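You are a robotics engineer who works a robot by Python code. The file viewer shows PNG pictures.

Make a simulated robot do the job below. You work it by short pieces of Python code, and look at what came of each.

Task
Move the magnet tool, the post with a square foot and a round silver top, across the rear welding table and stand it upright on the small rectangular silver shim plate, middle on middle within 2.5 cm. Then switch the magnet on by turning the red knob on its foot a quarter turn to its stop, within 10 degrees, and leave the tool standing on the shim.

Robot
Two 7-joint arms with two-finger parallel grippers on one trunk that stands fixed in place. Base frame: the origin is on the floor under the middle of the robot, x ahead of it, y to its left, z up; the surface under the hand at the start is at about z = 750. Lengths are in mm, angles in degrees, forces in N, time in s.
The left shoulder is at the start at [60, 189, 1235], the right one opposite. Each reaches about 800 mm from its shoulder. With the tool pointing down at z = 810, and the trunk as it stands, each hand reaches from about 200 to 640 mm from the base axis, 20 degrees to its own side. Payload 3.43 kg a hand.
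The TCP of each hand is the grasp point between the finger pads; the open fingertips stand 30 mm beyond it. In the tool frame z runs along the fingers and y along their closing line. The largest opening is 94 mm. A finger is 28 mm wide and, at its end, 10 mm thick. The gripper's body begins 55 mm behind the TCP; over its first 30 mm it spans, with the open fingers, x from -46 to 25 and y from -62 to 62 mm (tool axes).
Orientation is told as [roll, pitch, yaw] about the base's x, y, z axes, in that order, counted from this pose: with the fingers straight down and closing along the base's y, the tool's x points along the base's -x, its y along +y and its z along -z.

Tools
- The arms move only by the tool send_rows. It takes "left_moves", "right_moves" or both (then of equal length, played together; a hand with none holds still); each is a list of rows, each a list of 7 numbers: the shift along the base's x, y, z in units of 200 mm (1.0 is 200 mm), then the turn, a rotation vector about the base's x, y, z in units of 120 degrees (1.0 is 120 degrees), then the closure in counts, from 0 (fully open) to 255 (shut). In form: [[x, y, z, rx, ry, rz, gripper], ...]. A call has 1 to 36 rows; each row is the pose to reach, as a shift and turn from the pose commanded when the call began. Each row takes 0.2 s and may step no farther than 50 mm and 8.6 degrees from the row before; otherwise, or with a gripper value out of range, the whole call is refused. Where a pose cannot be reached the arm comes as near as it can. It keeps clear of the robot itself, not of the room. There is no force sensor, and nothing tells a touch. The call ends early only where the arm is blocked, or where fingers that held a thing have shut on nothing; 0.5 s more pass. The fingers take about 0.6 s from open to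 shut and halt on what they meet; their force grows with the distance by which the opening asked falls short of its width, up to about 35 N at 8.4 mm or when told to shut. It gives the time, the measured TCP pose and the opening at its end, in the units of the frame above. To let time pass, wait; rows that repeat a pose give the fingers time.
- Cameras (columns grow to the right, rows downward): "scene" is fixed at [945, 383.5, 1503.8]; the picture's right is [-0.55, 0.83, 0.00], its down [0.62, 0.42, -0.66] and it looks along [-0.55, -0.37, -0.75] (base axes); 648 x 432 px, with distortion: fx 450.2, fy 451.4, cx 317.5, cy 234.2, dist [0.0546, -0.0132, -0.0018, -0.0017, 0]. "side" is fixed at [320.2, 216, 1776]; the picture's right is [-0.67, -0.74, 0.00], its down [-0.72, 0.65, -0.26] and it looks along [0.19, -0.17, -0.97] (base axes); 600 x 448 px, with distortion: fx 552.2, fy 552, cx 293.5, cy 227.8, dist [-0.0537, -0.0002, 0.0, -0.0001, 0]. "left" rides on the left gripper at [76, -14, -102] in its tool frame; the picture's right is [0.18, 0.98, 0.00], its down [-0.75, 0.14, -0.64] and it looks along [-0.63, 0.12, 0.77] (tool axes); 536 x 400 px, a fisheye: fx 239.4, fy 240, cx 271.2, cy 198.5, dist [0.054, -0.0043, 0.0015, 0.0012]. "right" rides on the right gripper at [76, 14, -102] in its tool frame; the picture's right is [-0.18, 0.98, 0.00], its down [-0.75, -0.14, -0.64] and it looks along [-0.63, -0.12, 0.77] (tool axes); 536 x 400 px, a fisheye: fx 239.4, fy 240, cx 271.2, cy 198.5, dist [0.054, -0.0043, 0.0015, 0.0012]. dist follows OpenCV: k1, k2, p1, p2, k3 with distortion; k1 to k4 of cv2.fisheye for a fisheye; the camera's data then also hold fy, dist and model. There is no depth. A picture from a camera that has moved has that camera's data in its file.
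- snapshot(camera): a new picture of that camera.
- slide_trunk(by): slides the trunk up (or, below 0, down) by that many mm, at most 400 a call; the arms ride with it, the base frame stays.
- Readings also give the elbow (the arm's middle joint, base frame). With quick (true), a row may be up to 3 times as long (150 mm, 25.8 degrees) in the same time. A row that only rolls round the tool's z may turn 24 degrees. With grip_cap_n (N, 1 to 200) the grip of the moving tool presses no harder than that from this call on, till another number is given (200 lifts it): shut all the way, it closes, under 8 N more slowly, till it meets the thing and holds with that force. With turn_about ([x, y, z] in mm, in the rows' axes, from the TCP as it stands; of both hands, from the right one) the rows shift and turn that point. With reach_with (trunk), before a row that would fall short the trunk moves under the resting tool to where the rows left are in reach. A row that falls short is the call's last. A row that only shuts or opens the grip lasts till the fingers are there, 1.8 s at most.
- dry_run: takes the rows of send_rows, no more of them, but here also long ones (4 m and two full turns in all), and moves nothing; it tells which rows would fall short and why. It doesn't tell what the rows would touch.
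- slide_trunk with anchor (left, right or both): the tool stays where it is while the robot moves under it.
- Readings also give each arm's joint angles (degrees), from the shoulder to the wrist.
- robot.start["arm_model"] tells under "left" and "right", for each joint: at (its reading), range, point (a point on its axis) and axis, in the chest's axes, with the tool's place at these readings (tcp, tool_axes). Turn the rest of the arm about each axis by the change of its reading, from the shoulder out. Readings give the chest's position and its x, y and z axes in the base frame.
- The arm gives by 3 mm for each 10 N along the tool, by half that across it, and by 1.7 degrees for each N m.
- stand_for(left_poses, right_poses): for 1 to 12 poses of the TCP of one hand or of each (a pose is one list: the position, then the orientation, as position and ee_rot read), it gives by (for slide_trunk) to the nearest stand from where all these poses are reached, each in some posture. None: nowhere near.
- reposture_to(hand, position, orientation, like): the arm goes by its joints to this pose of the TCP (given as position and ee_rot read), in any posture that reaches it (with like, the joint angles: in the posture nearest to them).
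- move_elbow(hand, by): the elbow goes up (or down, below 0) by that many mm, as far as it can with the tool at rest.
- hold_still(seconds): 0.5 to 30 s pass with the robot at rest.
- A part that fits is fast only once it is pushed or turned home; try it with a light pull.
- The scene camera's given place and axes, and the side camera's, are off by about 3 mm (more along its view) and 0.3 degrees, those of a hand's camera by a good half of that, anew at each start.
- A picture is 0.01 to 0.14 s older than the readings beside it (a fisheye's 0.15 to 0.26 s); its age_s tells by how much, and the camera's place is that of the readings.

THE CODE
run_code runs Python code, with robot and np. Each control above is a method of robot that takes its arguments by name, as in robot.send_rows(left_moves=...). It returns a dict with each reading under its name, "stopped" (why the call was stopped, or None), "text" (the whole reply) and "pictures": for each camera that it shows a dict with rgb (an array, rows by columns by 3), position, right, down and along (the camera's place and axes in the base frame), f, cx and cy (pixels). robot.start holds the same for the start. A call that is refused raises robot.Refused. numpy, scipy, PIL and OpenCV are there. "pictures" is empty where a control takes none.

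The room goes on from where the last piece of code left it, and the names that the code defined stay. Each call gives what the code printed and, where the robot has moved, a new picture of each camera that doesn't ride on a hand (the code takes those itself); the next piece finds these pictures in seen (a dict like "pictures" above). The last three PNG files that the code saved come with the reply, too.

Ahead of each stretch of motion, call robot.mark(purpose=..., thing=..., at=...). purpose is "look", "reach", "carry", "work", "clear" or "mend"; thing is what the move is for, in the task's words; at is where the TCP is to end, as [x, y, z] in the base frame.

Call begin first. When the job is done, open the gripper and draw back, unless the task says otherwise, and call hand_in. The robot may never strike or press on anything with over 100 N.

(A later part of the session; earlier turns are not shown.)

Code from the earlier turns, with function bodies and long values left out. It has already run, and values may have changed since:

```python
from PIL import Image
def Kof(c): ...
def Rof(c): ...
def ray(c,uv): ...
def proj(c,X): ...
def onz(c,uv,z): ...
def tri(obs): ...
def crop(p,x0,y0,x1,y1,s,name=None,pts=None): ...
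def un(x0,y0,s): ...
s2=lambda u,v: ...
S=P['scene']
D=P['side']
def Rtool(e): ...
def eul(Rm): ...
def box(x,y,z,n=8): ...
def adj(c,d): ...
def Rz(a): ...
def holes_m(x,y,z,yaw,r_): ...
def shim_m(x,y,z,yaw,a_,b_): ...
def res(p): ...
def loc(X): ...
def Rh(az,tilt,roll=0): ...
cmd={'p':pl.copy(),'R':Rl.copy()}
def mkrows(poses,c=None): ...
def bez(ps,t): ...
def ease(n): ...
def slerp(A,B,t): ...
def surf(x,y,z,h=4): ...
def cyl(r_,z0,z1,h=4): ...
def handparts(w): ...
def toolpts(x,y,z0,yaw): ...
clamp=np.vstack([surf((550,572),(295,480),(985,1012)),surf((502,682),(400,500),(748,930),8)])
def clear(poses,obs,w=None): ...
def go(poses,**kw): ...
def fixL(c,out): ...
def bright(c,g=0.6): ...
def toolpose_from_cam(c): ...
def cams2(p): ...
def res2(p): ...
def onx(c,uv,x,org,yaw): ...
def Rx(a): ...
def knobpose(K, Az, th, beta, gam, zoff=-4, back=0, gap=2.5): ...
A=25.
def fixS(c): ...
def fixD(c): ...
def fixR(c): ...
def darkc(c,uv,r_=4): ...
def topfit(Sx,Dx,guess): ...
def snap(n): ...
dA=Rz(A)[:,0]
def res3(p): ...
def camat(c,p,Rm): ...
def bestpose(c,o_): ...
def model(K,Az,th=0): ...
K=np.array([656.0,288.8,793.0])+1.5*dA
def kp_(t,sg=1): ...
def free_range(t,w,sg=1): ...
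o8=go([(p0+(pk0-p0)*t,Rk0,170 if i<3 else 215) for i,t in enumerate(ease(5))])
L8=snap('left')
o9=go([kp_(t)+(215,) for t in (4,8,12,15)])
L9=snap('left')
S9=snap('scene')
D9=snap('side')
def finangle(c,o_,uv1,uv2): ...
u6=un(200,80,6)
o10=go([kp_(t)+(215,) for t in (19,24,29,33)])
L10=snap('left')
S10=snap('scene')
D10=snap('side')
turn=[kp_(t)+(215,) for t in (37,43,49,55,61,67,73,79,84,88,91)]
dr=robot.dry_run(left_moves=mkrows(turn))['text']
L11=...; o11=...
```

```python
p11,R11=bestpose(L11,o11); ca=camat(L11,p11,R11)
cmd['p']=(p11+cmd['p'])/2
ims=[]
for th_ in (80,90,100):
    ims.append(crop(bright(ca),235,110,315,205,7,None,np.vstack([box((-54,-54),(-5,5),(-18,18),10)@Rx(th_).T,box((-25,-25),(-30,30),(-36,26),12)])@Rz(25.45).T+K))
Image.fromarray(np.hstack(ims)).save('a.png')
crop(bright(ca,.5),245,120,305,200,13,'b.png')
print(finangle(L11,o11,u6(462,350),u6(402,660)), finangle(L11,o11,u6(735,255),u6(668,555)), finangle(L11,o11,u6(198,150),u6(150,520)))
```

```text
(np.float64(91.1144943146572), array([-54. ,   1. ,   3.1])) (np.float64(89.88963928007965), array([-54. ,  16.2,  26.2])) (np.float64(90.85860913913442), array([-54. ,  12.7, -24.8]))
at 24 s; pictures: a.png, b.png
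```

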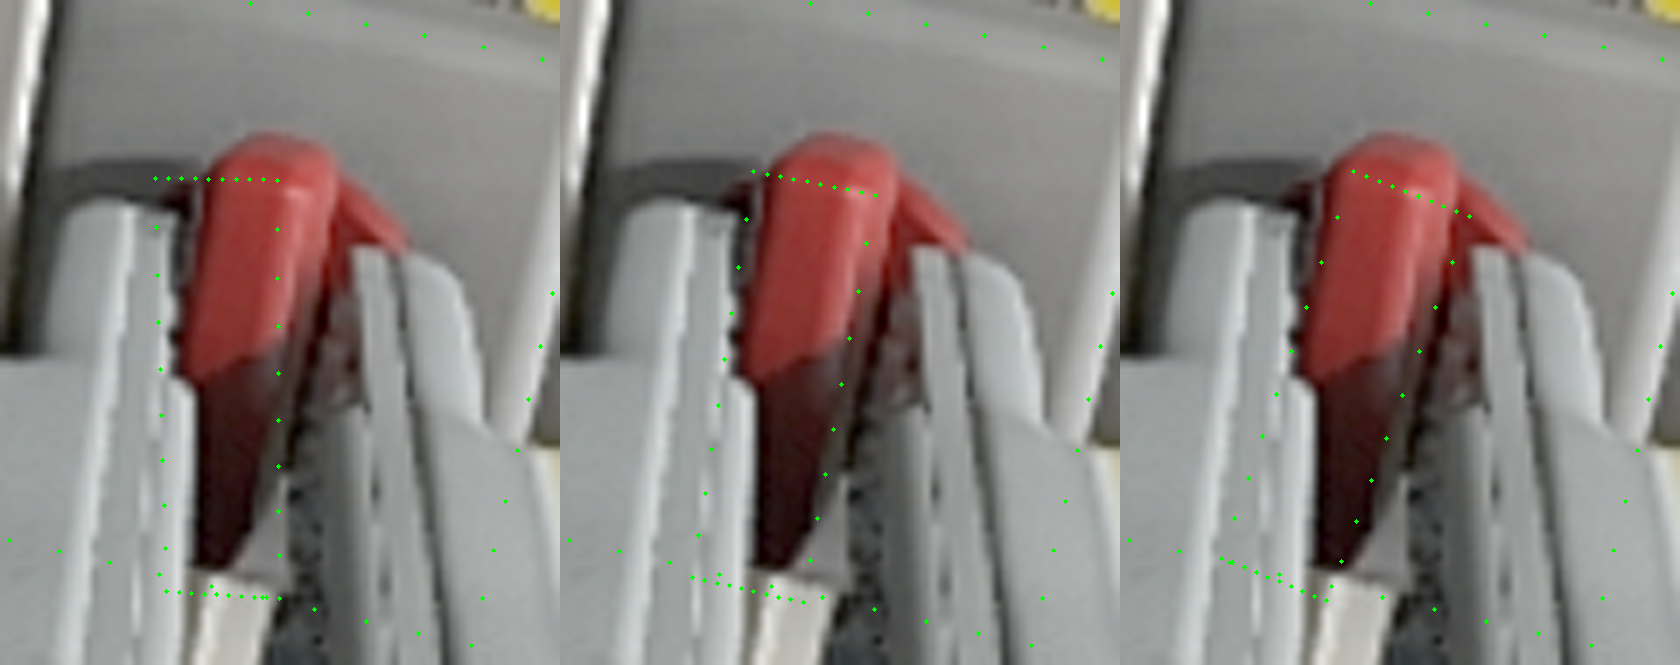

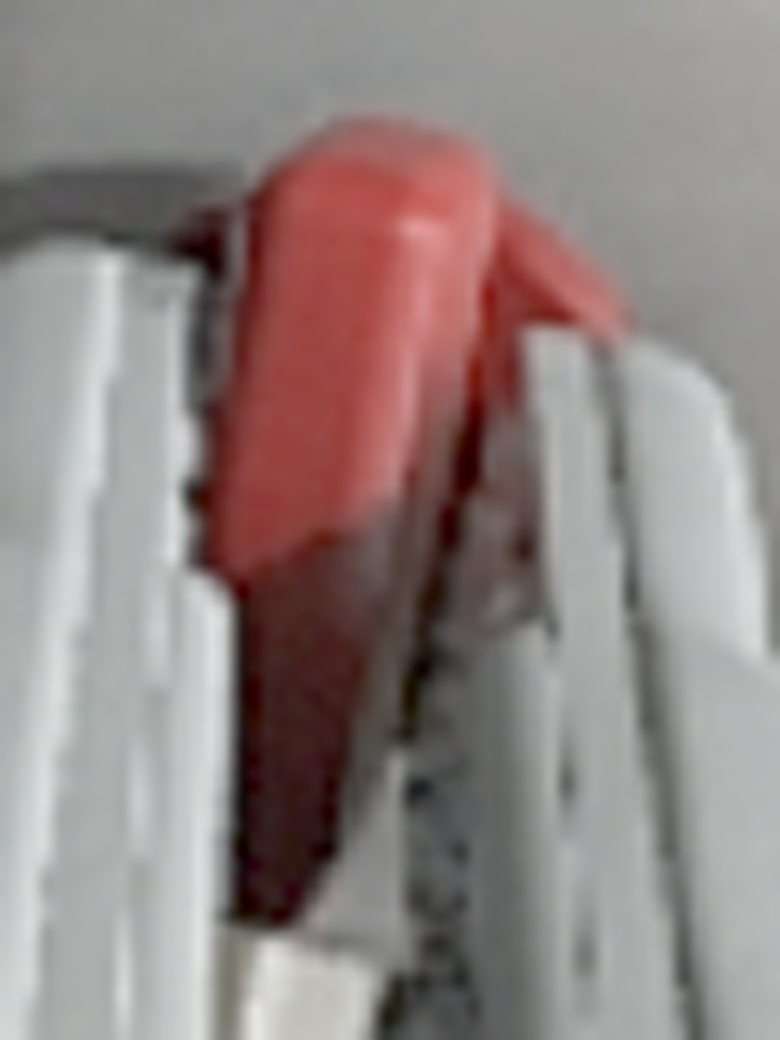

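```python
p0=cmd['p'].copy(); Rq=cmd['R'].copy(); ax=Rq[:,2]
end=p0-110*ax+[0,0,65]
path=[(p0,Rq,175)]+[(bez([p0,p0-75*ax,end],t),Rq,int(175*(1-np.clip((t-.5)/.45,0,1)))) for t in ease(10)]
clear(path,{'clamp':clamp})
dr=robot.dry_run(left_moves=mkrows(path))['text']; print(dr)
if 'every row' in dr:
    robot.mark(purpose='clear',thing='red knob',at=list(map(float,end)))
    o12=go(path)
    L12=snap('left');S12=snap('scene');D12=snap('side');R12=snap('right')
    crop(bright(L12),0,0,536,400,2,'a.png')
    p12,R12m=bestpose(L12,o12); ca=camat(L12,p12,R12m); u,v=proj(ca,K-45*dA)[0].astype(int)
    crop(bright(ca),u-50,v-50,u+50,v+50,10,'b.png'); print(u,v)
    Image.fromarray(np.hstack([crop(bright(D12),75,200,185,310,7),crop(bright(S12),310,310,420,420,7)])).save('c.png')
    print(topfit(S12,D12,(656,289,968,25)))
```

```text
[598.9 252.8 798.3] {'clamp': 115} table {'fingers': 19, 'body': 15, 'cam': 48}
[596.1 250.5 799.1] {'clamp': 118} table {'fingers': 20, 'body': 16, 'cam': 49}
[588.5 244.  801.8] {'clamp': 124} table {'fingers': 22, 'body': 19, 'cam': 51}
[577.2 234.3 807.3] {'clamp': 134} table {'fingers': 28, 'body': 24, 'cam': 57}
[563.9 222.9 816. ] {'clamp': 143} table {'fingers': 37, 'body': 33, 'cam': 66}
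[550.6 211.5 828.4] {'clamp': 145} table {'fingers': 49, 'body': 45, 'cam': 78}
[538.7 201.3 843.4] {'clamp': 127} table {'fingers': 53, 'body': 60, 'cam': 93}
[529.2 193.2 859.2] {'clamp': 110} table {'fingers': 59, 'body': 76, 'cam': 109}
[522.5 187.4 873.4] {'clamp': 98} table {'fingers': 65, 'body': 90, 'cam': 123}
[518.5 184.  883.2] {'clamp': 93} table {'fingers': 72, 'body': 100, 'cam': 133}
[517.2 182.9 886.7] {'clamp': 92} table {'fingers': 76, 'body': 104, 'cam': 136}
every row is in reach
clock: 27.4
left_position: [518.7, 181.9, 888.2]
left_ee_rot: [77.5, 4.2, -50.5]
left_grip_width: 94.1
left_joint angles: [-24.1, 68.9, 41.6, 66.4, 65.1, -76.2, -97.1]
left_elbow: [318.3, 72.5, 1198.8]
right_position: [463.7, -139.3, 1037.0]
right_ee_rot: [-0.1, 0.1, 0.0]
right_grip_width: 94.1
right_joint angles: [-7.1, 27.2, 25.2, 92.0, 0.0, 35.6, 7.1]
right_elbow: [275.5, -162.0, 1443.3]
left joints allow a turn about the tool's z of: [80.0, -290.0]
trunk travel left (down, up): [-804.0, 186.0]
chest position: [3.2, 1.4, 1231.3]
chest axes: [[1.0, 0.0, -0.0021], [0.0, 1.0, 0.0003], [0.0021, -0.0003, 1.0]]
stopped None pos err [ 1.5 -1.   1.5] rot err [-0.2  0.1 -0.1]
210 95
(array([657.1, 288.8, 967.7]), np.float64(25.445894196407842), array([967.6, 967.9, 967.3, 967.9]))
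at 27 s; pictures: scene, side, a.png, b.png, c.png
```

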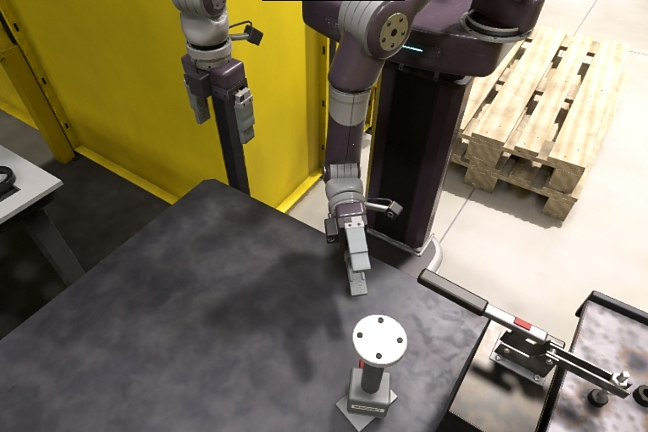

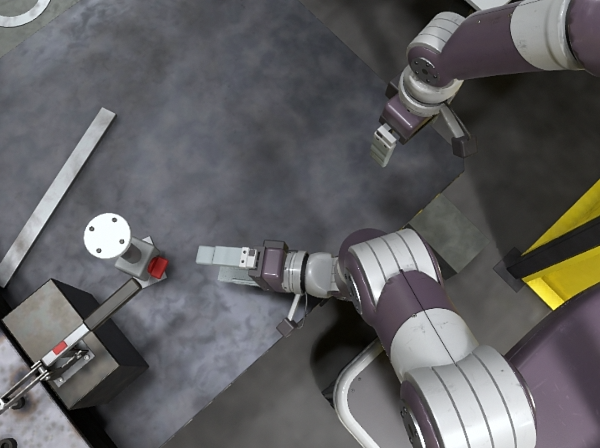

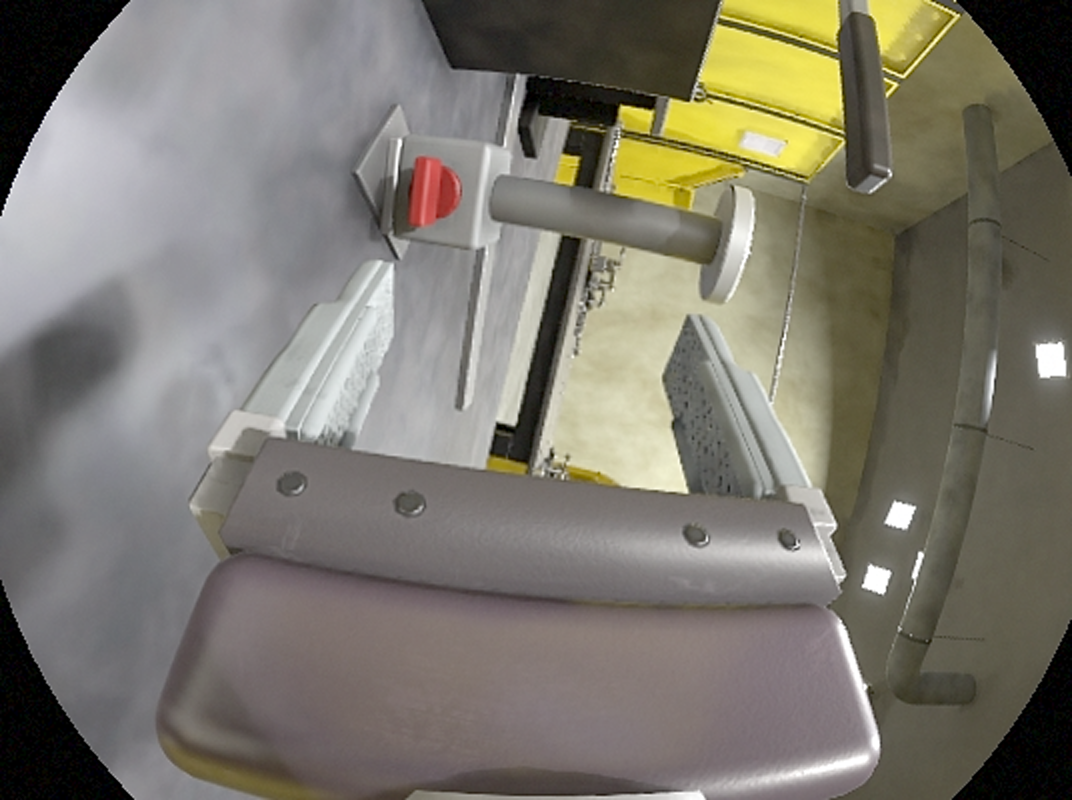

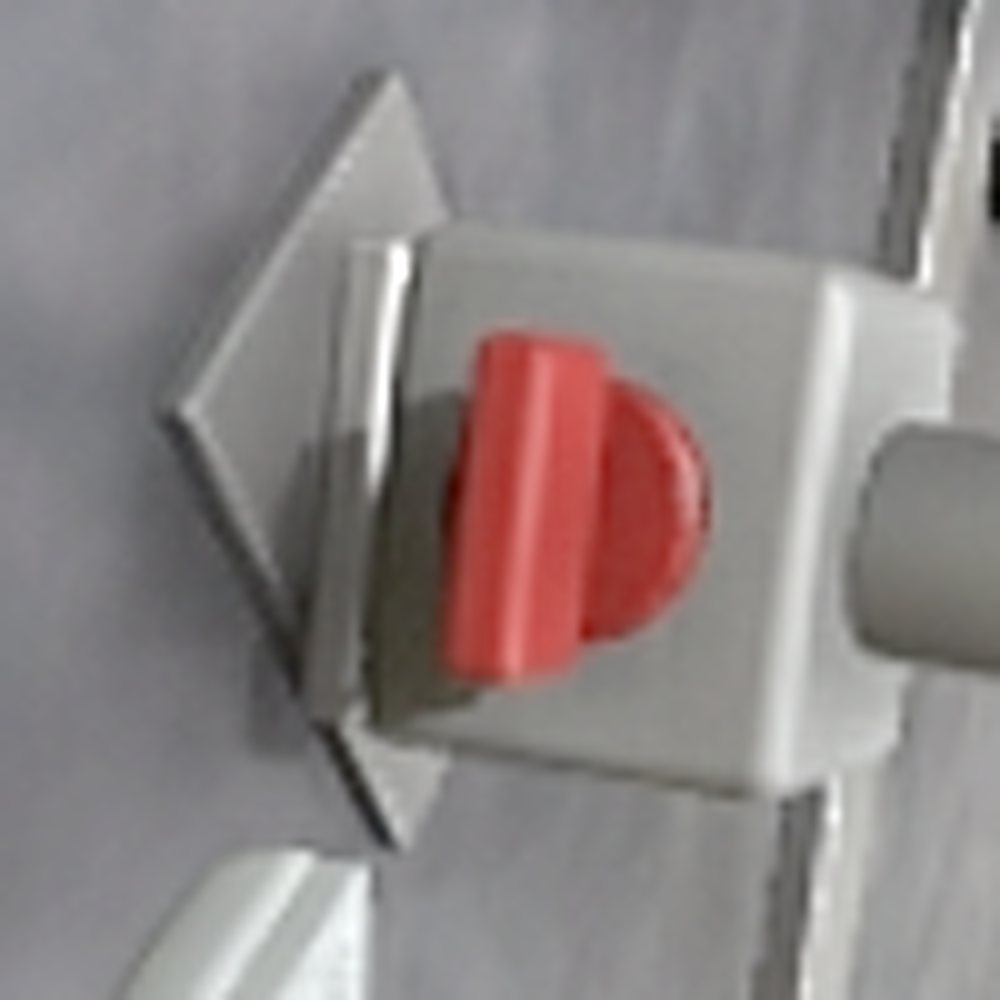

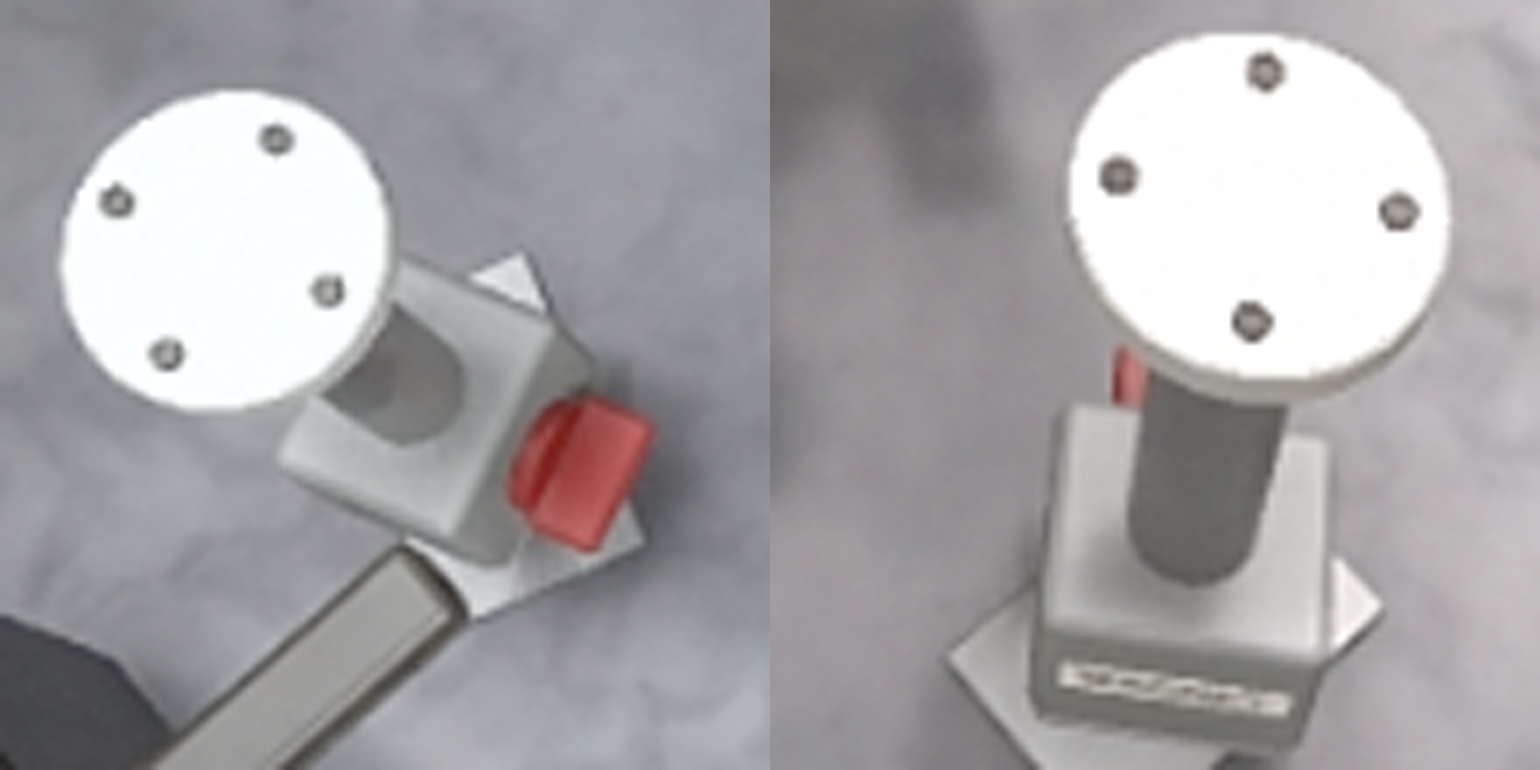

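```python
u10=un(160,45,10)
print('fin',finangle(L12,o12,u10(545,355),u10(511,660))[0],'foot edge',finangle(L12,o12,u10(836,295),u10(776,770))[0])
d7=un(75,200,7); s7=un(310,310,7)
c1=onz(fixS(S12),s7(1384-770,605),753.8); c3=onz(fixS(S12),s7(947-770,655),753.8)
print('shim middle',(c1+c3)/2,'offset',np.linalg.norm((c1+c3)[:2]/2-[657.1,288.8]))
df=np.abs(D12['rgb'].astype(int)-D['rgb']).max(2); ds=np.abs(S12['rgb'].astype(int)-S['rgb']).max(2)
Image.fromarray(np.clip(np.hstack([df[:432],ds])*3,0,255).astype(np.uint8)).save('a.png')
```

```text
fin 89.63214004777801 foot edge 89.11181513418705
shim middle [655.2 287.4 753.8] offset 2.3889088348128813
at 27 s; pictures: a.png
```

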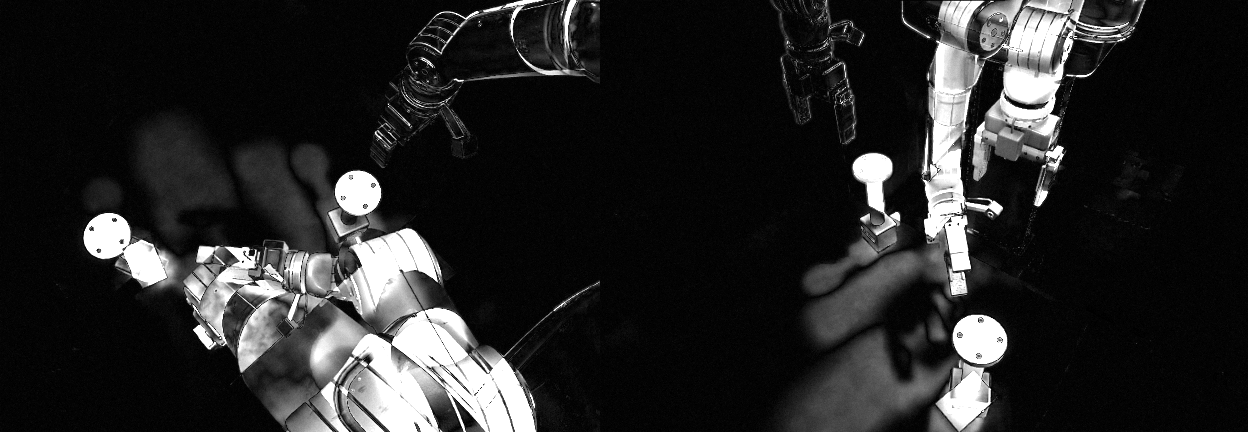

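Request:
hand_in()

```text
Handed in.
```

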